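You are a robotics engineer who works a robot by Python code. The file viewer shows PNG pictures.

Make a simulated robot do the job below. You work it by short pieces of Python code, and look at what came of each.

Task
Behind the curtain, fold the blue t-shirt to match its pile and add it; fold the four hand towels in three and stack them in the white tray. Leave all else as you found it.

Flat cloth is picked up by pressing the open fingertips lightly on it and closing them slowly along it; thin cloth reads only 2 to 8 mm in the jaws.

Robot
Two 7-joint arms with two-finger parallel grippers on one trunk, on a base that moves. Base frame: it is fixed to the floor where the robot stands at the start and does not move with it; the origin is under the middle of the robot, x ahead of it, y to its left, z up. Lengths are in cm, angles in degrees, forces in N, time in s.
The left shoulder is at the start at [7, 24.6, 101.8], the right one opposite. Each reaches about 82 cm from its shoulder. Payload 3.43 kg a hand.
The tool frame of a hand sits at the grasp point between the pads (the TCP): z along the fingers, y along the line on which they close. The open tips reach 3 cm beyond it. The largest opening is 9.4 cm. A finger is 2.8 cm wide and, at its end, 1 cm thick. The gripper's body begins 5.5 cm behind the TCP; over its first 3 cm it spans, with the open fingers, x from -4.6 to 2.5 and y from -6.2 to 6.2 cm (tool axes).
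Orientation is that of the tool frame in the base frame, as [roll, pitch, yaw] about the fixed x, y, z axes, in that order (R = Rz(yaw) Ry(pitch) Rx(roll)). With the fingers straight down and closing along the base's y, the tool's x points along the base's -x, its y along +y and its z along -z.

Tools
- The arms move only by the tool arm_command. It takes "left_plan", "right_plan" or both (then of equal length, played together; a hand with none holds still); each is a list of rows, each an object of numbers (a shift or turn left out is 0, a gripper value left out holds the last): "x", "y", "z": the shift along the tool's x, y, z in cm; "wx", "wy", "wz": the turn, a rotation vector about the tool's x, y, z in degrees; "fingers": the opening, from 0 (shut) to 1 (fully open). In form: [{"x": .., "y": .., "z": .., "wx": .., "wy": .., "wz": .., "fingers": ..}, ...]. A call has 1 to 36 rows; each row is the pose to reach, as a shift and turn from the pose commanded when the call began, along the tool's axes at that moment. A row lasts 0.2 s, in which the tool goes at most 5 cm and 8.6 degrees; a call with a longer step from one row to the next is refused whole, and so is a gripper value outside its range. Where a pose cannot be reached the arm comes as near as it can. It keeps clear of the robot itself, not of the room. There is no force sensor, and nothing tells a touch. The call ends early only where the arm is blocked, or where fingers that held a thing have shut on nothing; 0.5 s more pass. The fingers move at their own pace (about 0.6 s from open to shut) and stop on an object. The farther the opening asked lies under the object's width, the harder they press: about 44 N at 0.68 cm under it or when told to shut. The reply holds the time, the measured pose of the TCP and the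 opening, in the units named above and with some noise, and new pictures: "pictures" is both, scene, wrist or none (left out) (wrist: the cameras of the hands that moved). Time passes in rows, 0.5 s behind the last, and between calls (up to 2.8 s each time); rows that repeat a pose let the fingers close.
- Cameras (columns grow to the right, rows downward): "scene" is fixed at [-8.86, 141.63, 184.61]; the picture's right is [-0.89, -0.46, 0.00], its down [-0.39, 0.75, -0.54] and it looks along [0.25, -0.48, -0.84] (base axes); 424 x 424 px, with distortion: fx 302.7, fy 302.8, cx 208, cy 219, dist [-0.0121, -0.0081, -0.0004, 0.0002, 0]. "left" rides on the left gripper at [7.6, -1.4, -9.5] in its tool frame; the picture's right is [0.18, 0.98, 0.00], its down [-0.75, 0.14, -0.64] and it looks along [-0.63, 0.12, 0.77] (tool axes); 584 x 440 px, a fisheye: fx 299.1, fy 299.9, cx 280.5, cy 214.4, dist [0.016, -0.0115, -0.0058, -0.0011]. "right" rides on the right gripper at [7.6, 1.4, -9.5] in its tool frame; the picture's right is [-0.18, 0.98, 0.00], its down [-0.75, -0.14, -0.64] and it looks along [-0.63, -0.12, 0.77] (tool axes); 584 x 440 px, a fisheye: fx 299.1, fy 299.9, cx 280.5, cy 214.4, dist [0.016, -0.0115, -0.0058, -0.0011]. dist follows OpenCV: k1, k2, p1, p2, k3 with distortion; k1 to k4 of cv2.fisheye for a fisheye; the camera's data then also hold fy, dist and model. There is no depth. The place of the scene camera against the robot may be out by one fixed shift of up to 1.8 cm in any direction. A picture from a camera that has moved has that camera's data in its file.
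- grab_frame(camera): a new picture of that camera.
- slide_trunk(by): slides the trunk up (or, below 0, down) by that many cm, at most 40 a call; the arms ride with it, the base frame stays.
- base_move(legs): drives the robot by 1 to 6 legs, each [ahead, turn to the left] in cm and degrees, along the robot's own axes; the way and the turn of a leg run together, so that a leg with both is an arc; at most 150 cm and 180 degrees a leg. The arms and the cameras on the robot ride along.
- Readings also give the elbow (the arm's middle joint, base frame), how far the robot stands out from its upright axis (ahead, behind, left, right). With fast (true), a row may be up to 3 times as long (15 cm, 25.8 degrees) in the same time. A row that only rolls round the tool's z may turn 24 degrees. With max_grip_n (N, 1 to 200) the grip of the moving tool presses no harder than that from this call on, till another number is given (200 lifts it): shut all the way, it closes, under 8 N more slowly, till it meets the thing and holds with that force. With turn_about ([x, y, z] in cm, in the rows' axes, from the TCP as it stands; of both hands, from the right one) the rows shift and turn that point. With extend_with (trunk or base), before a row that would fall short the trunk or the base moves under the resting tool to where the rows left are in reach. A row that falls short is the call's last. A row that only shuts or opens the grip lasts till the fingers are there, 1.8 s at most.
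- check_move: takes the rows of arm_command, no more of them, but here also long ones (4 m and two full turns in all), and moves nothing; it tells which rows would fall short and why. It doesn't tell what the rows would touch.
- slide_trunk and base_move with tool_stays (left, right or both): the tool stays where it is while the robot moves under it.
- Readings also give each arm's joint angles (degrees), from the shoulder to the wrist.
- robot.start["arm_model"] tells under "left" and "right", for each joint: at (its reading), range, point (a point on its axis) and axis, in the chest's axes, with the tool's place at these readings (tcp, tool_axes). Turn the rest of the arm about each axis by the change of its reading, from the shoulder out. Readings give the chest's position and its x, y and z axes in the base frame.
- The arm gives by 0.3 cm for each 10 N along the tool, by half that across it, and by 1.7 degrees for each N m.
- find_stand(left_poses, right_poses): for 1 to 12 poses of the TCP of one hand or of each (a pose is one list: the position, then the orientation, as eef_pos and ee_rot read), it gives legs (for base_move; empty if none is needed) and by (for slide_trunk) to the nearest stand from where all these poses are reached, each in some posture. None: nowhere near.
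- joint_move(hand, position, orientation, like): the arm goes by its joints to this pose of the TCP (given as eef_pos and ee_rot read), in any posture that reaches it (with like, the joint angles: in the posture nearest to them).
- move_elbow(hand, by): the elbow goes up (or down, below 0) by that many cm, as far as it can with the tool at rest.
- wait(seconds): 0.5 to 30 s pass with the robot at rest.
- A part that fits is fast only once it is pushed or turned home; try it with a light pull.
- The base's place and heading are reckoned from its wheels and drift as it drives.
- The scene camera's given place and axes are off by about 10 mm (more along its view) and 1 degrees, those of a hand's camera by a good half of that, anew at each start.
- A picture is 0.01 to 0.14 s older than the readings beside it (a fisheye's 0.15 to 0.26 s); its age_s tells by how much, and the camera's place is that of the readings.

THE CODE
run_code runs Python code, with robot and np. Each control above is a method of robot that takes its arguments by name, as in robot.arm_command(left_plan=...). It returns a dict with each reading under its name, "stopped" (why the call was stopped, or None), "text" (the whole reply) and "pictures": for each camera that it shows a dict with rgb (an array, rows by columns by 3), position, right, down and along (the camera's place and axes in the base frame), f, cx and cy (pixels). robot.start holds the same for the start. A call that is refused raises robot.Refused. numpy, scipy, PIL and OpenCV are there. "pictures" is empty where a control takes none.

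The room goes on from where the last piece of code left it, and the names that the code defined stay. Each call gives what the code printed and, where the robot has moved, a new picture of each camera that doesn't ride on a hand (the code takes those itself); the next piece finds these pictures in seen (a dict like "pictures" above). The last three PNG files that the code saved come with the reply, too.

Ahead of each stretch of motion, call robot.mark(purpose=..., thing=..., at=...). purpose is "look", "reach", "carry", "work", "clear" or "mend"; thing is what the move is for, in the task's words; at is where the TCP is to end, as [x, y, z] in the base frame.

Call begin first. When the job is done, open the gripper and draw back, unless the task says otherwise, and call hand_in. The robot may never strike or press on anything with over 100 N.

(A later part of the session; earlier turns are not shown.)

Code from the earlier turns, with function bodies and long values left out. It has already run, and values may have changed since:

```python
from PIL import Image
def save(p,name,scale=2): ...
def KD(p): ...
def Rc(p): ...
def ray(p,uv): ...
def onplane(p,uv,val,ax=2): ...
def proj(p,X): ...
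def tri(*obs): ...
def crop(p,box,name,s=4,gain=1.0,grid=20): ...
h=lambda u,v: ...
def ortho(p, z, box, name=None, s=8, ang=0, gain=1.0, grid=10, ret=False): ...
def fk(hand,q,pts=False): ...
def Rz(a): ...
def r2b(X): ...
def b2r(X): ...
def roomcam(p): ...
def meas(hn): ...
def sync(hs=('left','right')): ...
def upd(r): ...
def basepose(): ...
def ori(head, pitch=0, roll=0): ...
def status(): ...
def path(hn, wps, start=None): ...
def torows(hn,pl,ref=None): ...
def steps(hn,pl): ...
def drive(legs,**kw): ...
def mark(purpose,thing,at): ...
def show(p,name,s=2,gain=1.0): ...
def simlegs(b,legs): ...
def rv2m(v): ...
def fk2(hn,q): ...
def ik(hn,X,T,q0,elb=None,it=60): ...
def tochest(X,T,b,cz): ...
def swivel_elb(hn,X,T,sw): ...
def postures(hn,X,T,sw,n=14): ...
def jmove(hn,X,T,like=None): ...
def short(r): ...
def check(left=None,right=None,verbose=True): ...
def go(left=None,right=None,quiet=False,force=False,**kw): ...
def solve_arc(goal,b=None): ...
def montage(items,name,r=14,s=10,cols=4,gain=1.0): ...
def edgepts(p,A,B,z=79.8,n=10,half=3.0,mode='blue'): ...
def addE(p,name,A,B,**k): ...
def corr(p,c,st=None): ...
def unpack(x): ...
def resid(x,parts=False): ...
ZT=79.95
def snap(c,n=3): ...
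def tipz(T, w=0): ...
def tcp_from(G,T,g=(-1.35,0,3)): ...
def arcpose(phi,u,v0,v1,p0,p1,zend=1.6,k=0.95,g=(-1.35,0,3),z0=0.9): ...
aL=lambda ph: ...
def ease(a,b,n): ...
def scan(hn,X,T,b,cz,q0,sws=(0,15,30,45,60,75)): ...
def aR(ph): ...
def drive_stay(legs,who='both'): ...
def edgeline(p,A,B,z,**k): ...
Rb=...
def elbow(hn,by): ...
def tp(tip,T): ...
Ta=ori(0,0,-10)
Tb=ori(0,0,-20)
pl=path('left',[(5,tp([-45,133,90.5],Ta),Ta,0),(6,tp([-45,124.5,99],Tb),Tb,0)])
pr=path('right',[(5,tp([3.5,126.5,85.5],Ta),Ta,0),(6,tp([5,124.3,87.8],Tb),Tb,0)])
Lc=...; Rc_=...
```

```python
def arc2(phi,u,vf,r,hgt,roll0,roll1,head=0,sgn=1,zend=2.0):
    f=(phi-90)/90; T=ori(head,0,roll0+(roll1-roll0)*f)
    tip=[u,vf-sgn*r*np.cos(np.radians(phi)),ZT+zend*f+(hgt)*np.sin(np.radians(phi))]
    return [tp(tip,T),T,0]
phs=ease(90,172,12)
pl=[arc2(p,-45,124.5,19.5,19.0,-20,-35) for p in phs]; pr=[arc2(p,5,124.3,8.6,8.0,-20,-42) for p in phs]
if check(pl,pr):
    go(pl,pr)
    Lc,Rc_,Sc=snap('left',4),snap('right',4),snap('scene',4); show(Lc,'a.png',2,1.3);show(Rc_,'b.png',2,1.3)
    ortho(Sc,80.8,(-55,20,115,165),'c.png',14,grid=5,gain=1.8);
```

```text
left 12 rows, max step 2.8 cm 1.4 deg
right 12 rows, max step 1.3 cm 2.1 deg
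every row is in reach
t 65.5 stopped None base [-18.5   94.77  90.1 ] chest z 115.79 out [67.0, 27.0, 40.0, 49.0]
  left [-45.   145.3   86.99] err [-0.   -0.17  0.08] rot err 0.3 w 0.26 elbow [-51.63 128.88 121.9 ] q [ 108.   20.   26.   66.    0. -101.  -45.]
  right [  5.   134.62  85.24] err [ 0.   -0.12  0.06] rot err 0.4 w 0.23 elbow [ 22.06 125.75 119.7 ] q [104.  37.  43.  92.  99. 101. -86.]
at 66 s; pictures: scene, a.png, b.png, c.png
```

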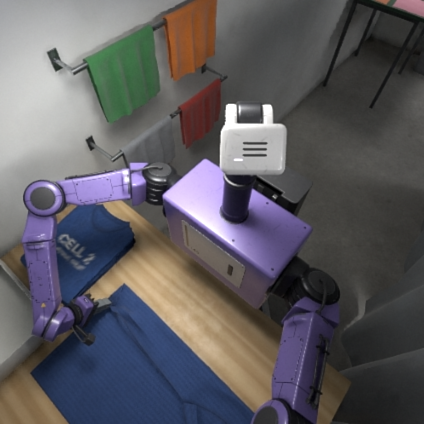

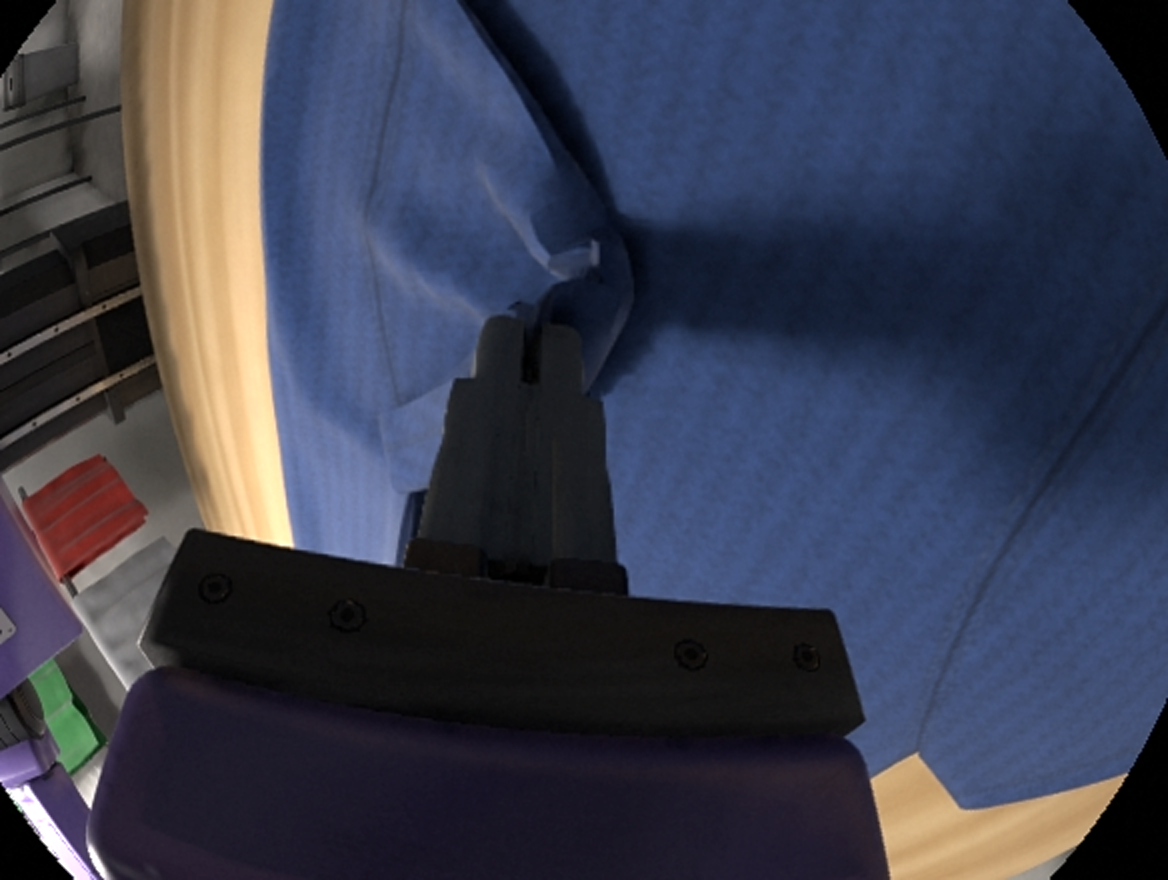

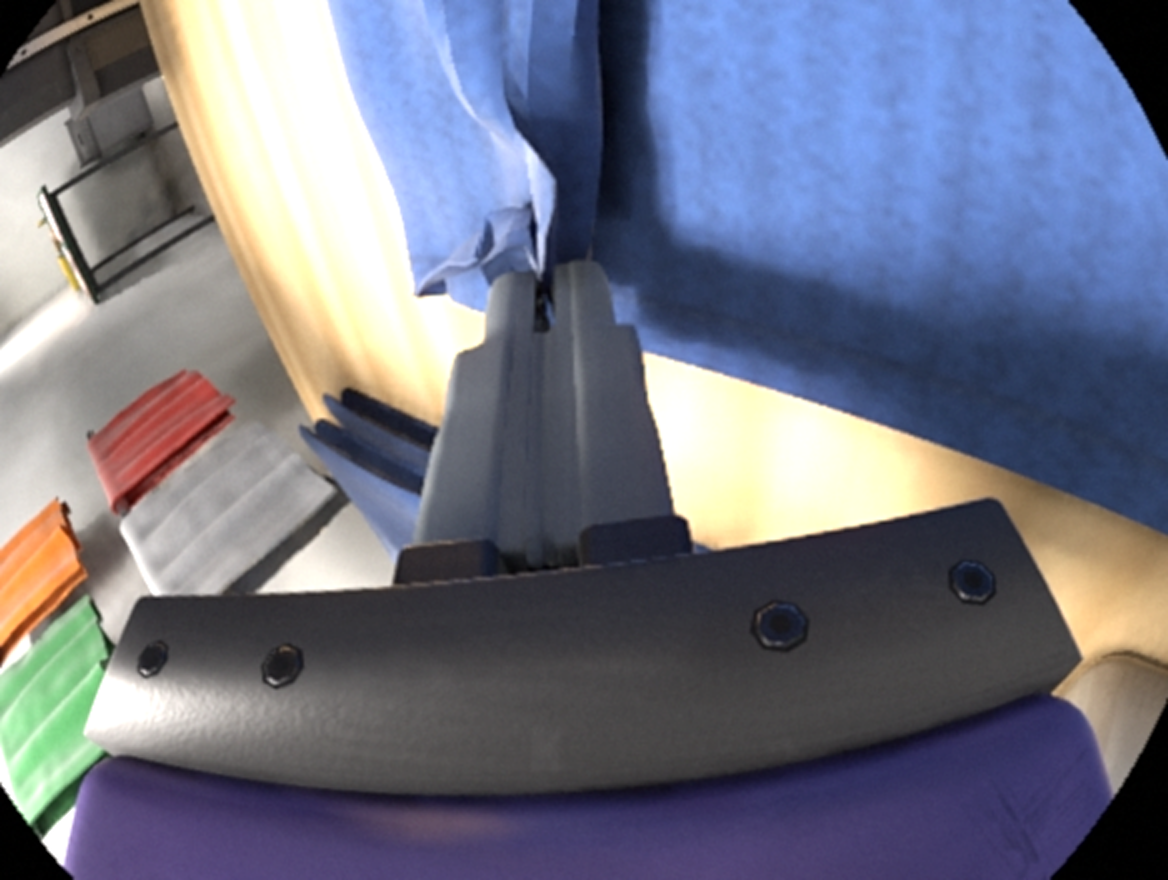

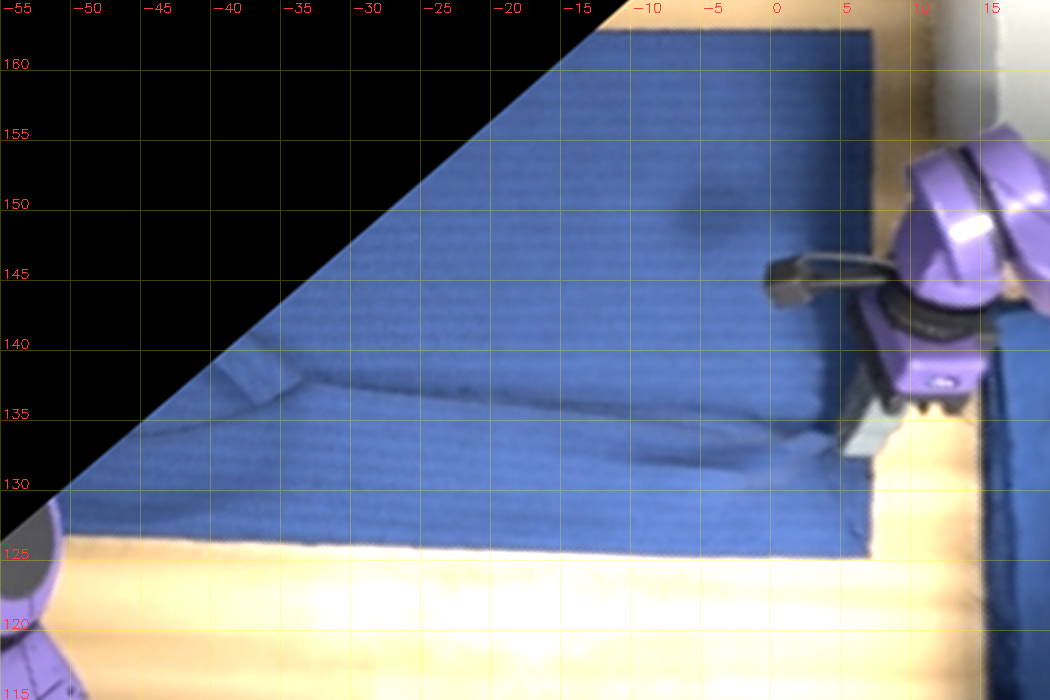

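```python
TL=ori(0,0,-35);TR=ori(0,0,-42)
pl=path('left',[(5,tp([-45,148.3,82.2],TL),TL,0),(3,tp([-45,148.6,82.6],TL),TL,2.2),(3,tp([-45,152.5,85.5],TL),TL,3)])
pr=path('right',[(5,tp([5.3,134.6,82.0],TR),TR,0),(3,tp([5.3,134.9,82.6],TR),TR,2.2),(3,tp([5.3,138.5,85.5],TR),TR,3)])
if check(pl,pr):
    go(pl,pr)
    Lc,Rc_,Sc=snap('left',4),snap('right',4),snap('scene',4); show(Lc,'a.png',2,1.3);show(Rc_,'b.png',2,1.1)
    ortho(Sc,80.8,(-55,20,115,165),'c.png',14,grid=5,gain=1.8);
```

```text
left 11 rows, max step 2.2 cm 0.3 deg
right 11 rows, max step 2.1 cm 0.4 deg
left hand would fall short: row 11 (row 11: the arm is stretched; short by 2.3 cm and 0.0 degrees; no clear posture reaches the last pose from here; it does with the base 10.0 cm ahead and 0.0 to the left; it does with the tool turned by [25.0, 12.0, -12.0] degrees about the base axes; with extend_with the robot looks for a place from which the rows are in reach)
at 66 s; pictures: scene
```

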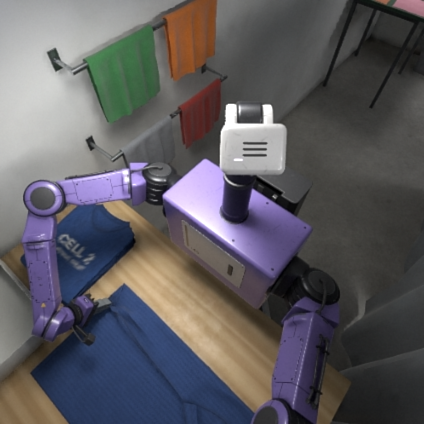

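```python
T1=ori(0,0,-22); T2=ori(0,-10,0)
pl=path('left',[(5,tp([-45,148.3,82.2],TL),TL,0),(3,tp([-45,148.6,82.6],TL),TL,2.2),(3,tp([-45,152,85.5],T1),T1,3),(6,[-44,153,99],T2,4)])
pr=path('right',[(5,tp([5.3,134.6,82.0],TR),TR,0),(3,tp([5.3,134.9,82.6],TR),TR,2.2),(3,tp([5.3,138,85.5],T1),T1,3),(6,[1,146,100],T2,4)])
if check(pl,pr):
    go(pl,pr)
    Lc,Rc_,Sc=snap('left',4),snap('right',4),snap('scene',4); show(Lc,'a.png',2,1.3);show(Rc_,'b.png',2,1.1)
    a=ortho(Lc,80.3,(-70,20,115,182),None,12,grid=5,gain=1.4); b_=ortho(Rc_,80.3,(-40,50,115,182),None,12,grid=5,gain=1.1)
    Image.fromarray(np.vstack([a,b_])).save('c.png')
```

```text
left 17 rows, max step 2.2 cm 4.3 deg
right 17 rows, max step 3.0 cm 6.7 deg
every row is in reach
t 69.5 stopped None base [-18.5   94.77  90.1 ] chest z 115.8 out [64.0, 27.0, 39.0, 52.0]
  left [-43.97 152.81  99.12] err [ 0.03 -0.19  0.12] rot err 0.1 w 3.86 elbow [-50.12 124.2  132.9 ] q [133.  16.  22.  82. -21. -74. -43.]
  right [  0.95 145.84 100.04] err [-0.05 -0.16  0.04] rot err 0.2 w 3.99 elbow [ 25.78 120.87 125.6 ] q [122.  47.  56. 102.  92.  82. -70.]
at 70 s; pictures: scene, a.png, b.png, c.png
```

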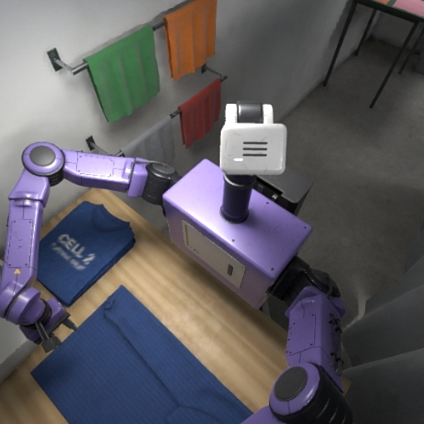

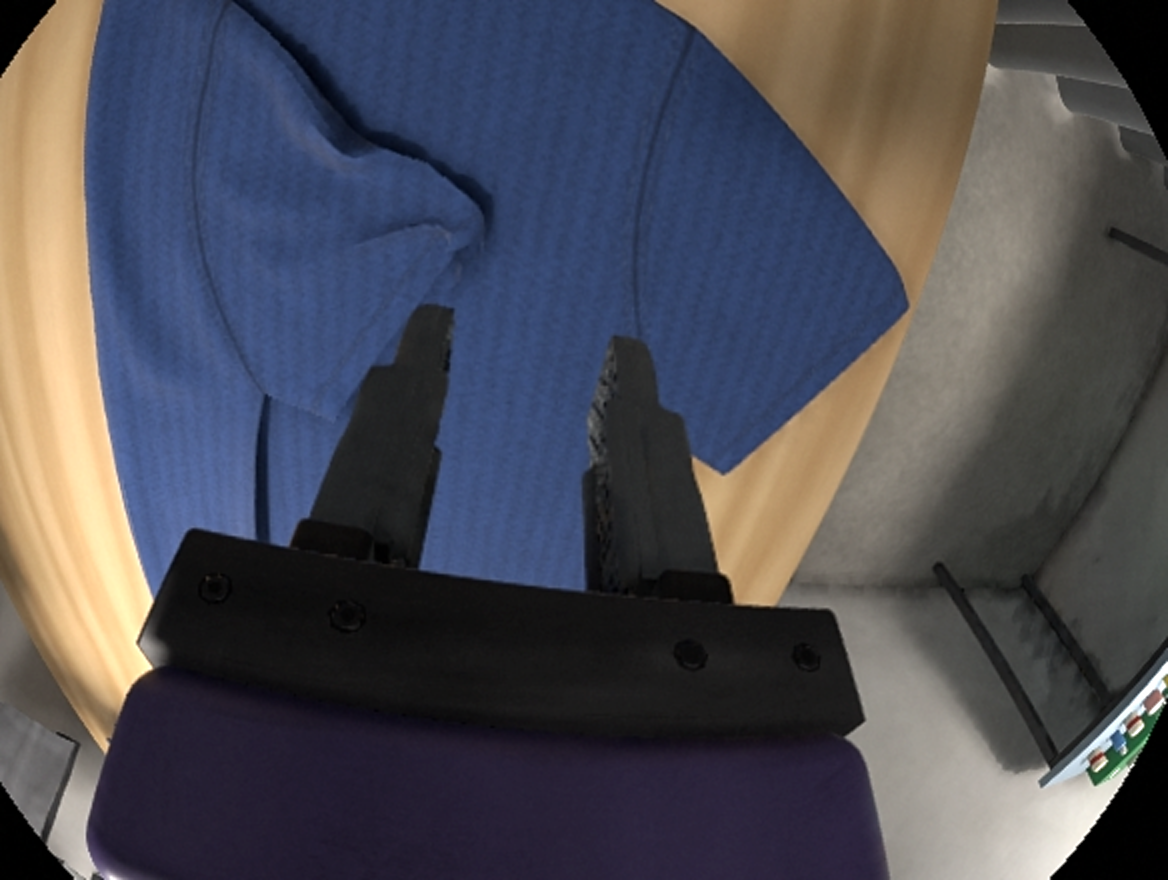

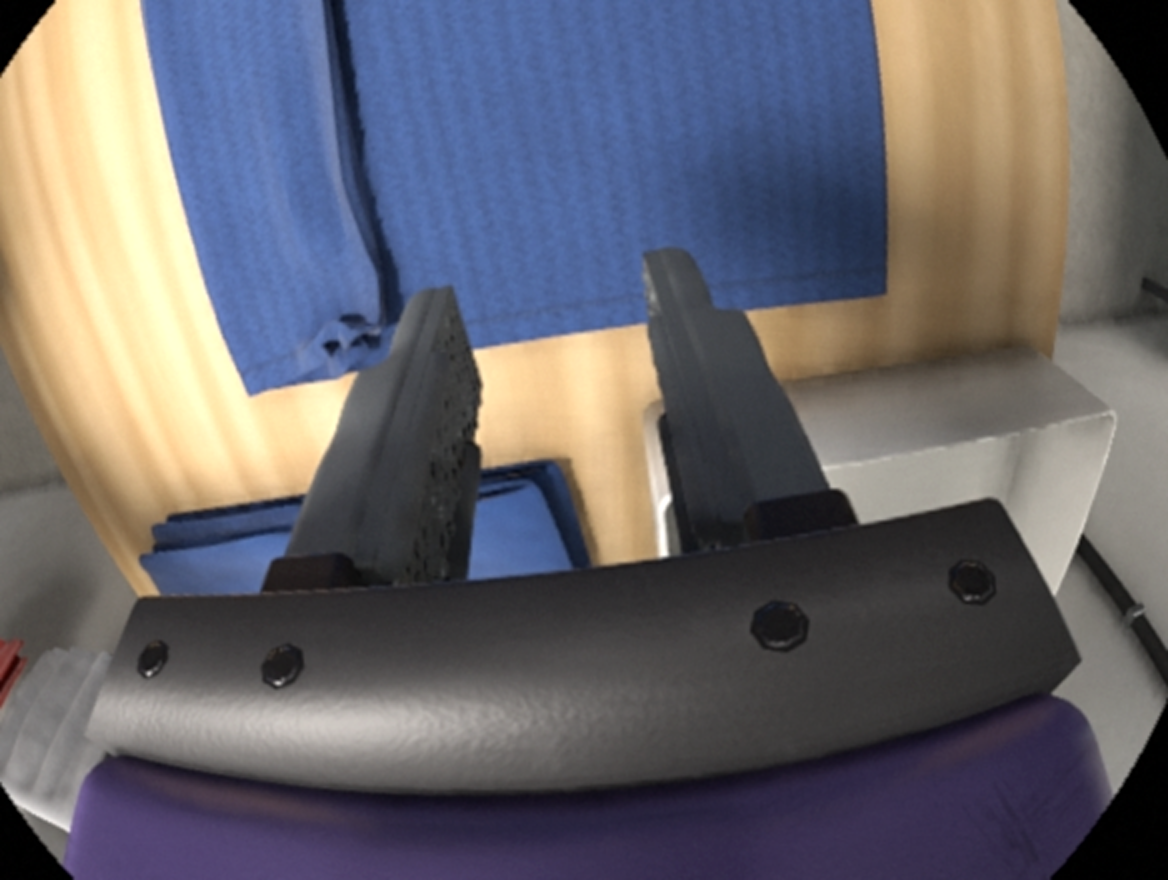

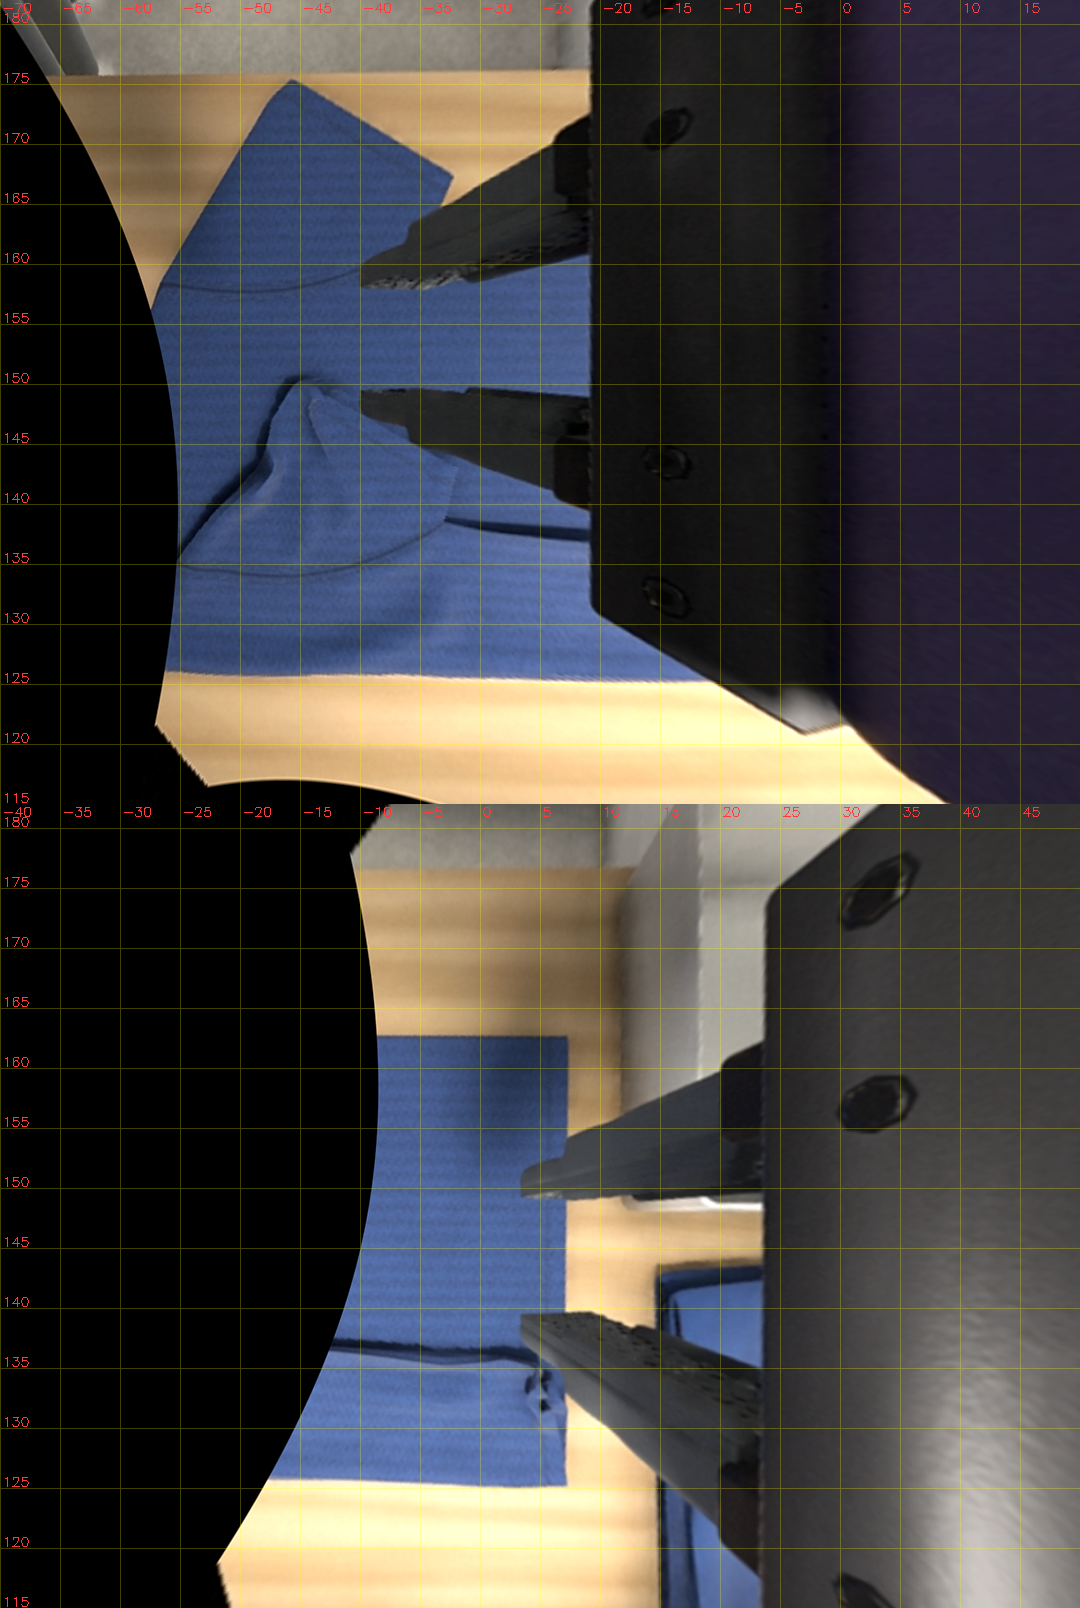

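```python
mark('reach','blue t-shirt',[-45.3,172.2,83.2])
drive([[8,-10]])
T0=ori(0)
pl=path('left',[(10,[-45.3,172.0,87.5],T0,3.5)])
pr=path('right',[(5,[5.4,158,94],ori(0,-3),3.5),(5,[5.2,160.0,87.5],T0,3.5)])
if check(pl,pr):
    go(pl,pr)
    Lc,Rc_=snap('left',4),snap('right',4); show(Lc,'a.png',2,1.3);show(Rc_,'b.png',2,1.1)
    a=ortho(Lc,80.2,(-58,-28,158,182),None,20,grid=5,gain=1.4); b_=ortho(Rc_,80.2,(-10,20,148,172),None,20,grid=5,gain=1.1)
    Image.fromarray(np.hstack([a,b_])).save('c.png')
```

```text
t 71.3 stopped None base [-17.88 102.93  79.9 ] chest z 115.81 out [64.0, 27.0, 39.0, 52.0]
  left [-32.89 164.27  99.17] err [0. 0. 0.] rot err 0.0 w 3.86 elbow [-43.76 137.32 132.8 ] q [133.  16.  22.  82. -21. -74. -43.]
  right [ 10.19 149.44 100.2 ] err [0. 0. 0.] rot err 0.0 w 3.99 elbow [ 30.34 120.72 125.6 ] q [122.  47.  56. 102.  92.  82. -70.]
left 10 rows, max step 1.9 cm 1.4 deg
right 10 rows, max step 3.0 cm 2.5 deg
every row is in reach
t 73.9 stopped None base [-17.88 102.93  79.9 ] chest z 115.81 out [69.0, 27.0, 49.0, 39.0]
  left [-45.29 172.06  87.4 ] err [ 0.01  0.06 -0.1 ] rot err 0.2 w 3.56 elbow [-48.29 141.69 120.3 ] q [106.  27.  24.  50. -15. -72. -61.]
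  right [  5.21 160.14  87.43] err [ 0.01  0.14 -0.07] rot err 0.1 w 3.4 elbow [ 18.63 132.03 119.  ] q [100.  17.  55.  66.  91.  78. -82.]
at 74 s; pictures: scene, a.png, b.png, c.png
```

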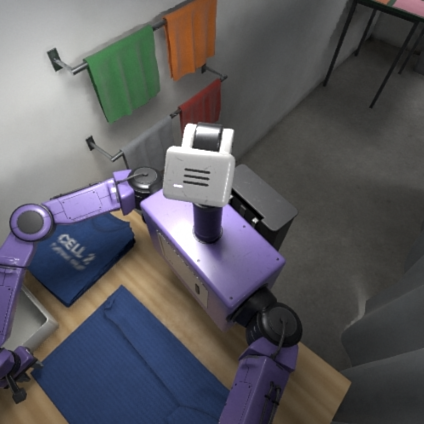

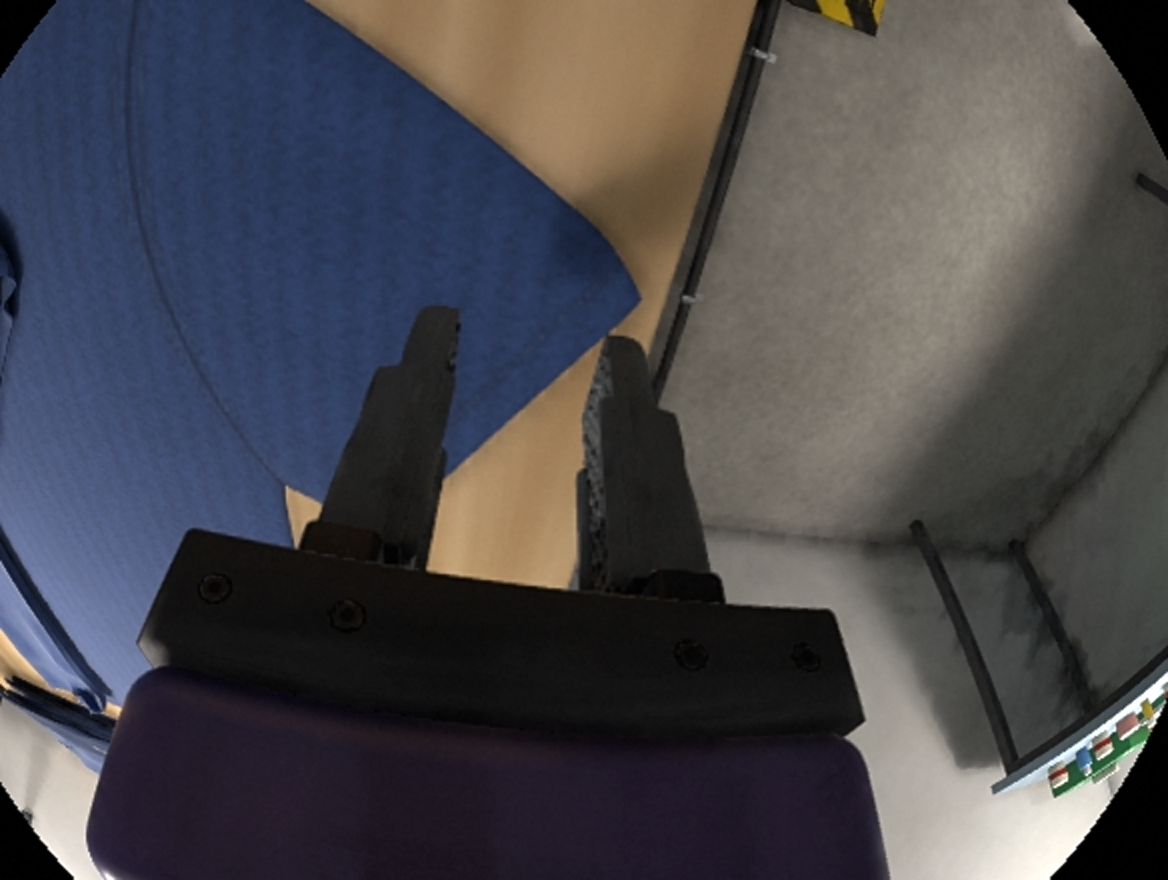

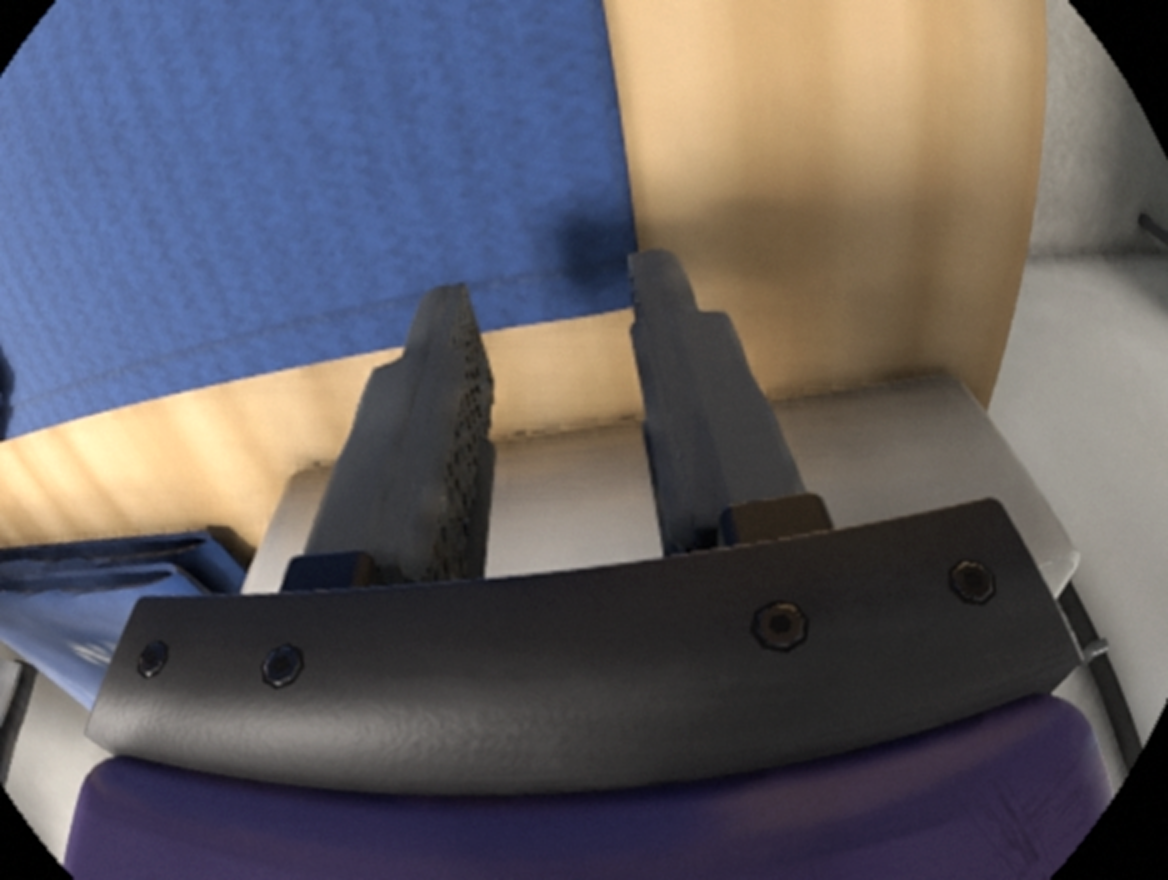

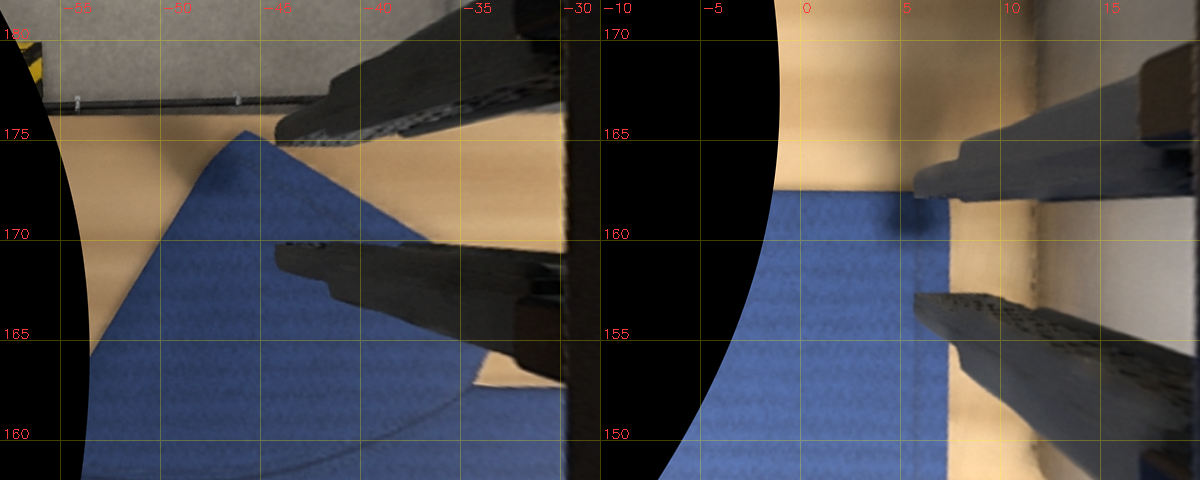

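```python
def pinch(hn,c,w,shift,z=82.97,n_down=5):
    c=np.array([c[0],c[1],z]); 
    return path(hn,[(n_down-2,c+[0,0,.9],None,w),(2,c,None,w),(1,None,None,w),(7,c+np.r_[shift,0.04],None,0),(2,None,None,0)])
pl=pinch('left',(-45.5,172.7),3.3,(0,-1.45),n_down=6); pr=pinch('right',(5.4,159.8),3.3,(0,-1.45),n_down=6)
go(pl,pr)
Lc,Rc_=snap('left',4),snap('right',4); show(Lc,'a.png',2,1.5);show(Rc_,'b.png',2,1.3)
```

```text
t 78.3 stopped None base [-17.88 102.93  79.9 ] chest z 115.81 out [68.0, 27.0, 49.0, 40.0]
  left [-45.4  171.45  83.22] err [0.1  0.2  0.21] rot err 0.3 w 0.17 elbow [-47.97 142.07 118.1 ] q [101.  27.  24.  49. -16. -67. -63.]
  right [  5.45 158.56  83.28] err [0.05 0.21 0.27] rot err 0.4 w 0.4 elbow [ 19.38 131.9  117.2 ] q [ 96.  18.  54.  68.  89.  72. -77.]
at 79 s; pictures: scene, a.png, b.png
```

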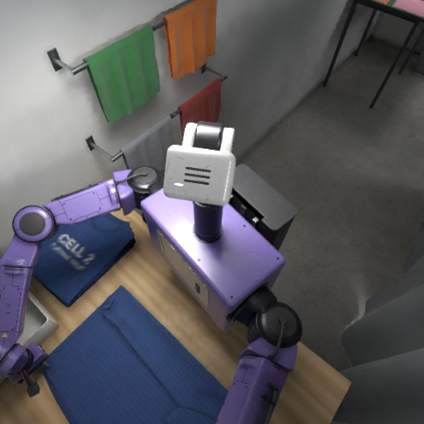

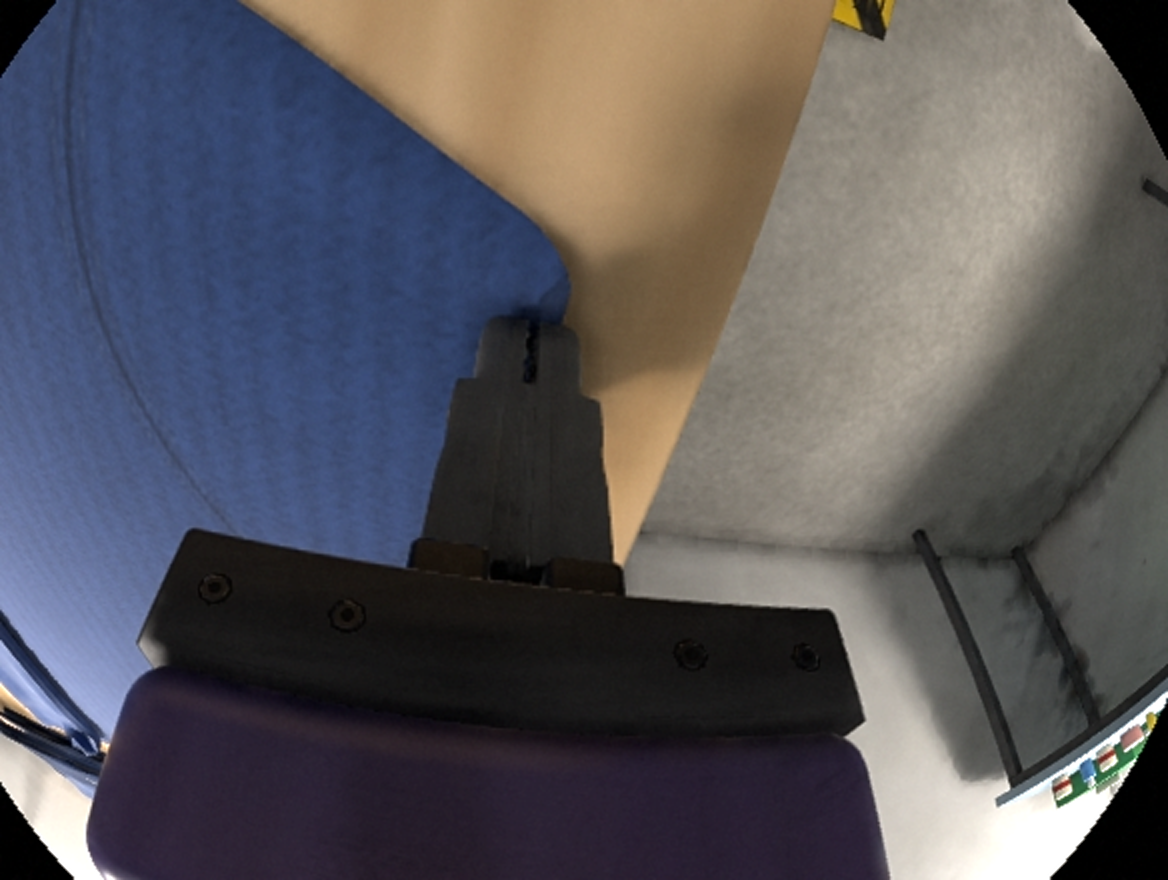

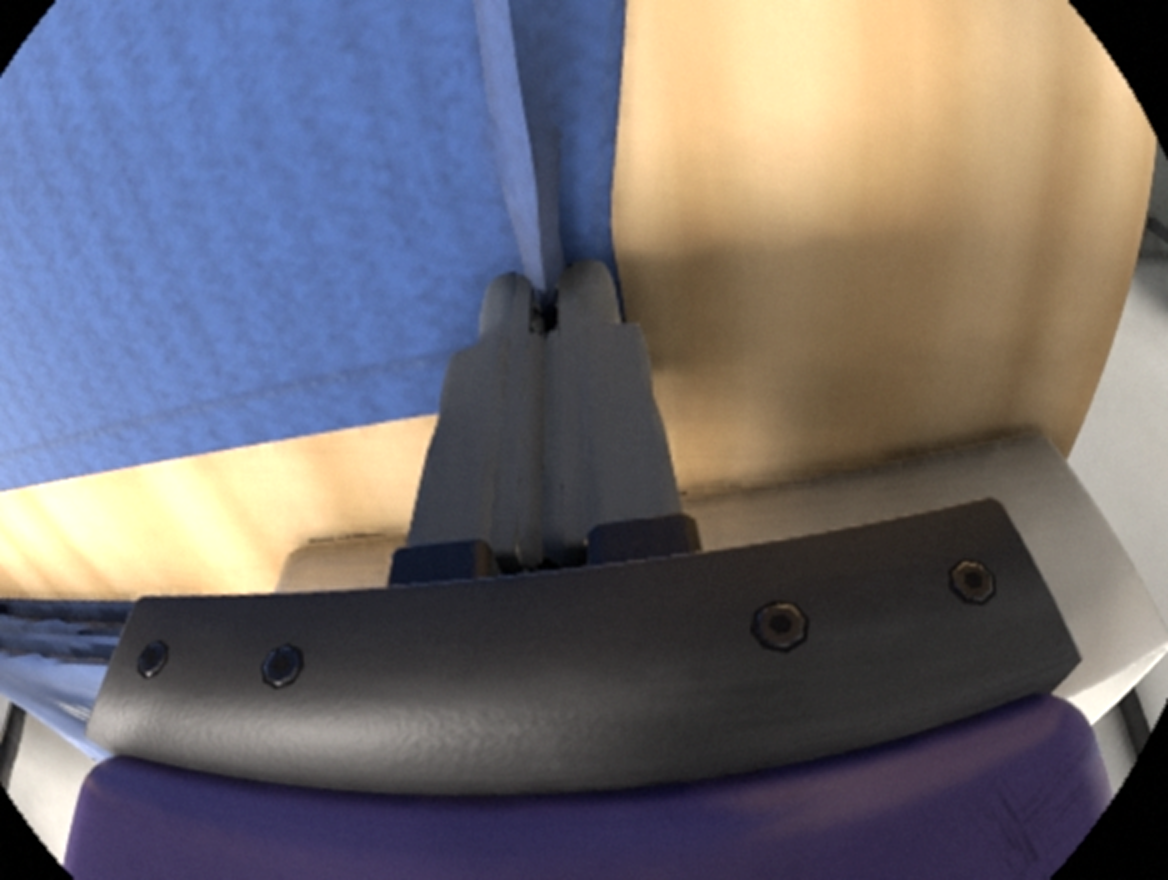

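```python
def arc3(phi,u,v0,v1,hgt,roll1,zend,head=0):
    f=phi/180; T=ori(head,0,roll1*f); r=(v1-v0)/2
    tip=[u,(v0+v1)/2-r*np.cos(np.radians(phi)),ZT+.3+(zend-.3)*f+hgt*np.sin(np.radians(phi))]
    return [tp(tip,T),T,0]
aL=lambda p:arc3(p,-45.5,171.3,135.6,16.0,0,2.6); aR=lambda p:arc3(p,5.4,158.4,146.6,5.0,35,2.0)
phs=ease(0,40,6); pl=[aL(p) for p in phs]; pr=[aR(p) for p in phs]
mark('work','blue t-shirt',aL(180)[0])
go(pl,pr)
Lc,Rc_=snap('left',4),snap('right',4); show(Lc,'a.png',2,1.5);show(Rc_,'b.png',2,1.3)
```

```text
t 80.3 stopped None base [-17.88 102.93  79.9 ] chest z 115.82 out [64.0, 27.0, 48.0, 43.0]
  left [-45.4  167.25  93.96] err [ 0.1   0.13 -0.09] rot err 0.3 w 0.13 elbow [-51.93 137.95 128.  ] q [126.  33.  18.  74. -21. -70. -54.]
  right [  5.43 156.69  86.72] err [ 0.03  0.08 -0.09] rot err 0.2 w 0.4 elbow [ 22.89 129.64 120.6 ] q [104.  26.  54.  86.  83.  66. -64.]
at 81 s; pictures: scene, a.png, b.png
```

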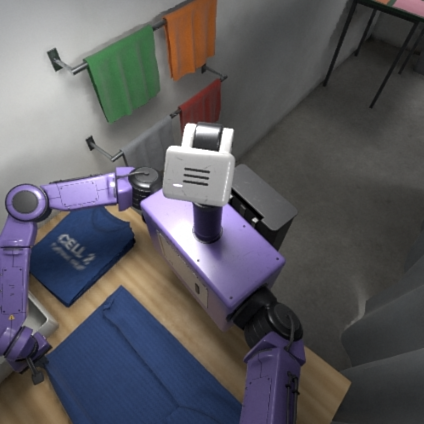

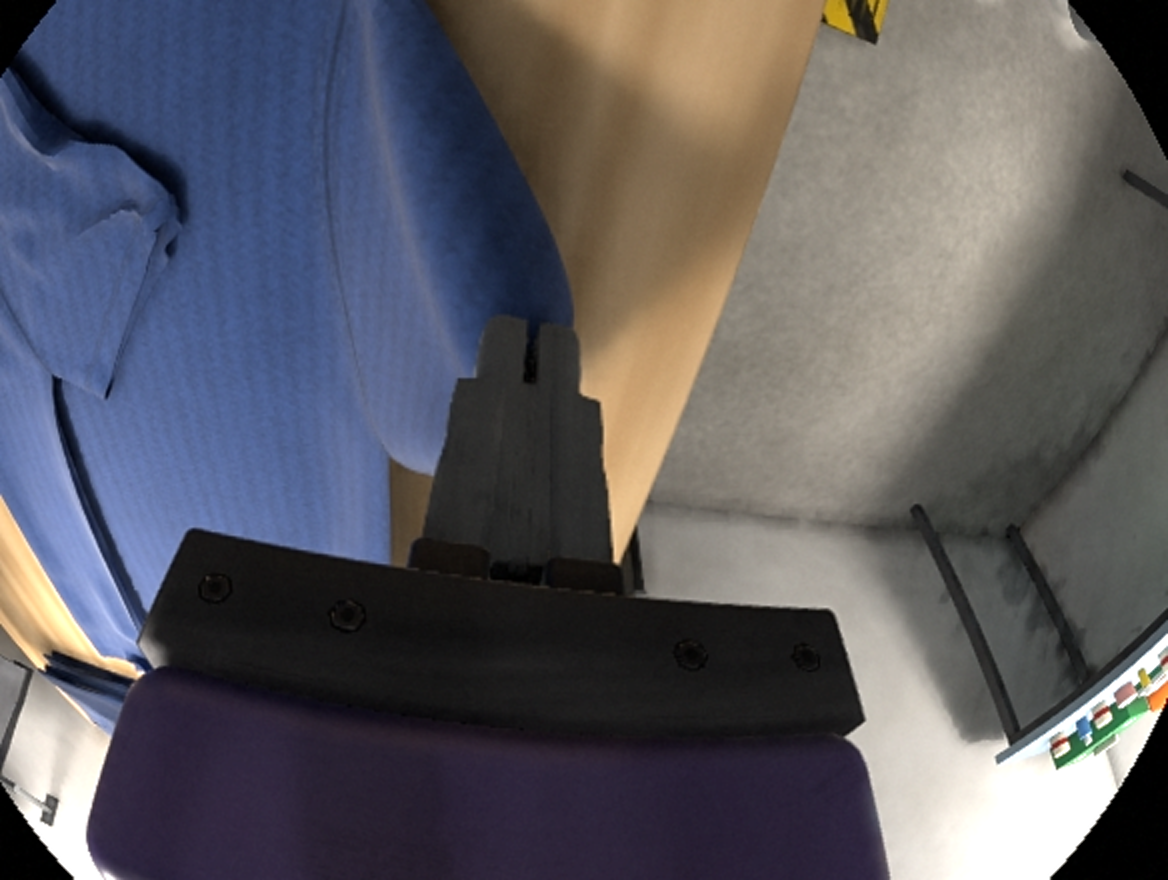

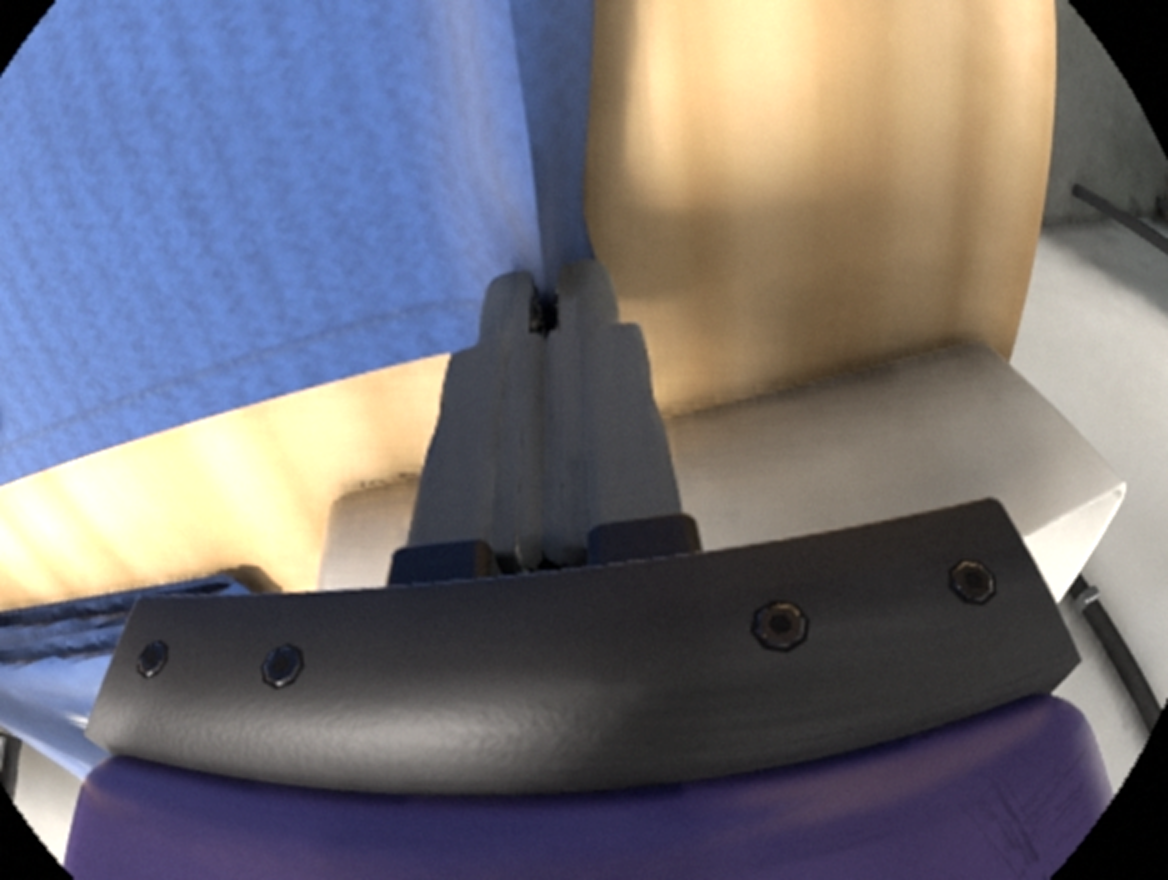

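```python
phs=ease(40,110,9); pl=[aL(p) for p in phs]; pr=[aR(p) for p in phs]
go(pl,pr)
drive_stay([[-1.5,14]])
phs=ease(110,165,8); pl=[aL(p) for p in phs]; pr=[aR(p) for p in phs]
go(pl,pr)
Lc,Rc_,Sc=snap('left',4),snap('right',4),snap('scene',4); show(Lc,'a.png',2,1.5);show(Rc_,'b.png',2,1.3)
a=ortho(Sc,80.9,(-65,20,120,165),None,14,grid=5,gain=1.8); b_=ortho(Lc,80.9,(-65,20,120,165),None,14,grid=5,gain=1.5)
Image.fromarray(np.vstack([a,b_])).save('c.png')
```

```text
t 83.9 stopped None base [-17.88 102.93  79.9 ] chest z 115.82 out [53.0, 27.0, 45.0, 49.0]
  left [-45.47 147.49  99.63] err [ 0.03  0.14 -0.06] rot err 0.2 w 0.1 elbow [-50.47 123.5  141.6 ] q [170.  22. -12. 126. -15. -50. -62.]
  right [  5.4  149.48  88.72] err [-0.    0.09 -0.06] rot err 0.4 w 0.4 elbow [ 27.77 124.63 124.  ] q [115.  39.  46. 115.  59.  56. -33.]
t 87.0 stopped None base [-17.8  101.23  94.1 ] chest z 115.82 out [54.0, 27.0, 38.0, 57.0]
  left [-45.5  147.28  99.7 ] err [-0.   -0.06  0.01] rot err 0.4 w 0.1 elbow [-51.1 121.4 139.4] q [152.  15.  10. 109. -10. -55. -61.]
  right [  5.33 149.49  88.7 ] err [-0.07  0.1  -0.08] rot err 0.2 w 0.4 elbow [ 29.3  126.02 123.2 ] q [126.  60.  33. 126.  50.  60. -32.]
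t 90.0 stopped None base [-17.8  101.23  94.1 ] chest z 115.82 out [45.0, 27.0, 36.0, 58.0]
  left [-45.57 136.34  89.51] err [-0.07  0.14  0.01] rot err 0.2 w 0.1 elbow [-49.38 122.83 139.  ] q [150.  11.   2. 132. -25. -24. -62.]
  right [  5.43 145.17  85.6 ] err [ 0.03 -0.04 -0.04] rot err 0.2 w 0.4 elbow [ 31.2  124.11 120.3 ] q [122.  66.  26. 137.  17.  63. -12.]
at 90 s; pictures: scene, a.png, b.png, c.png
```

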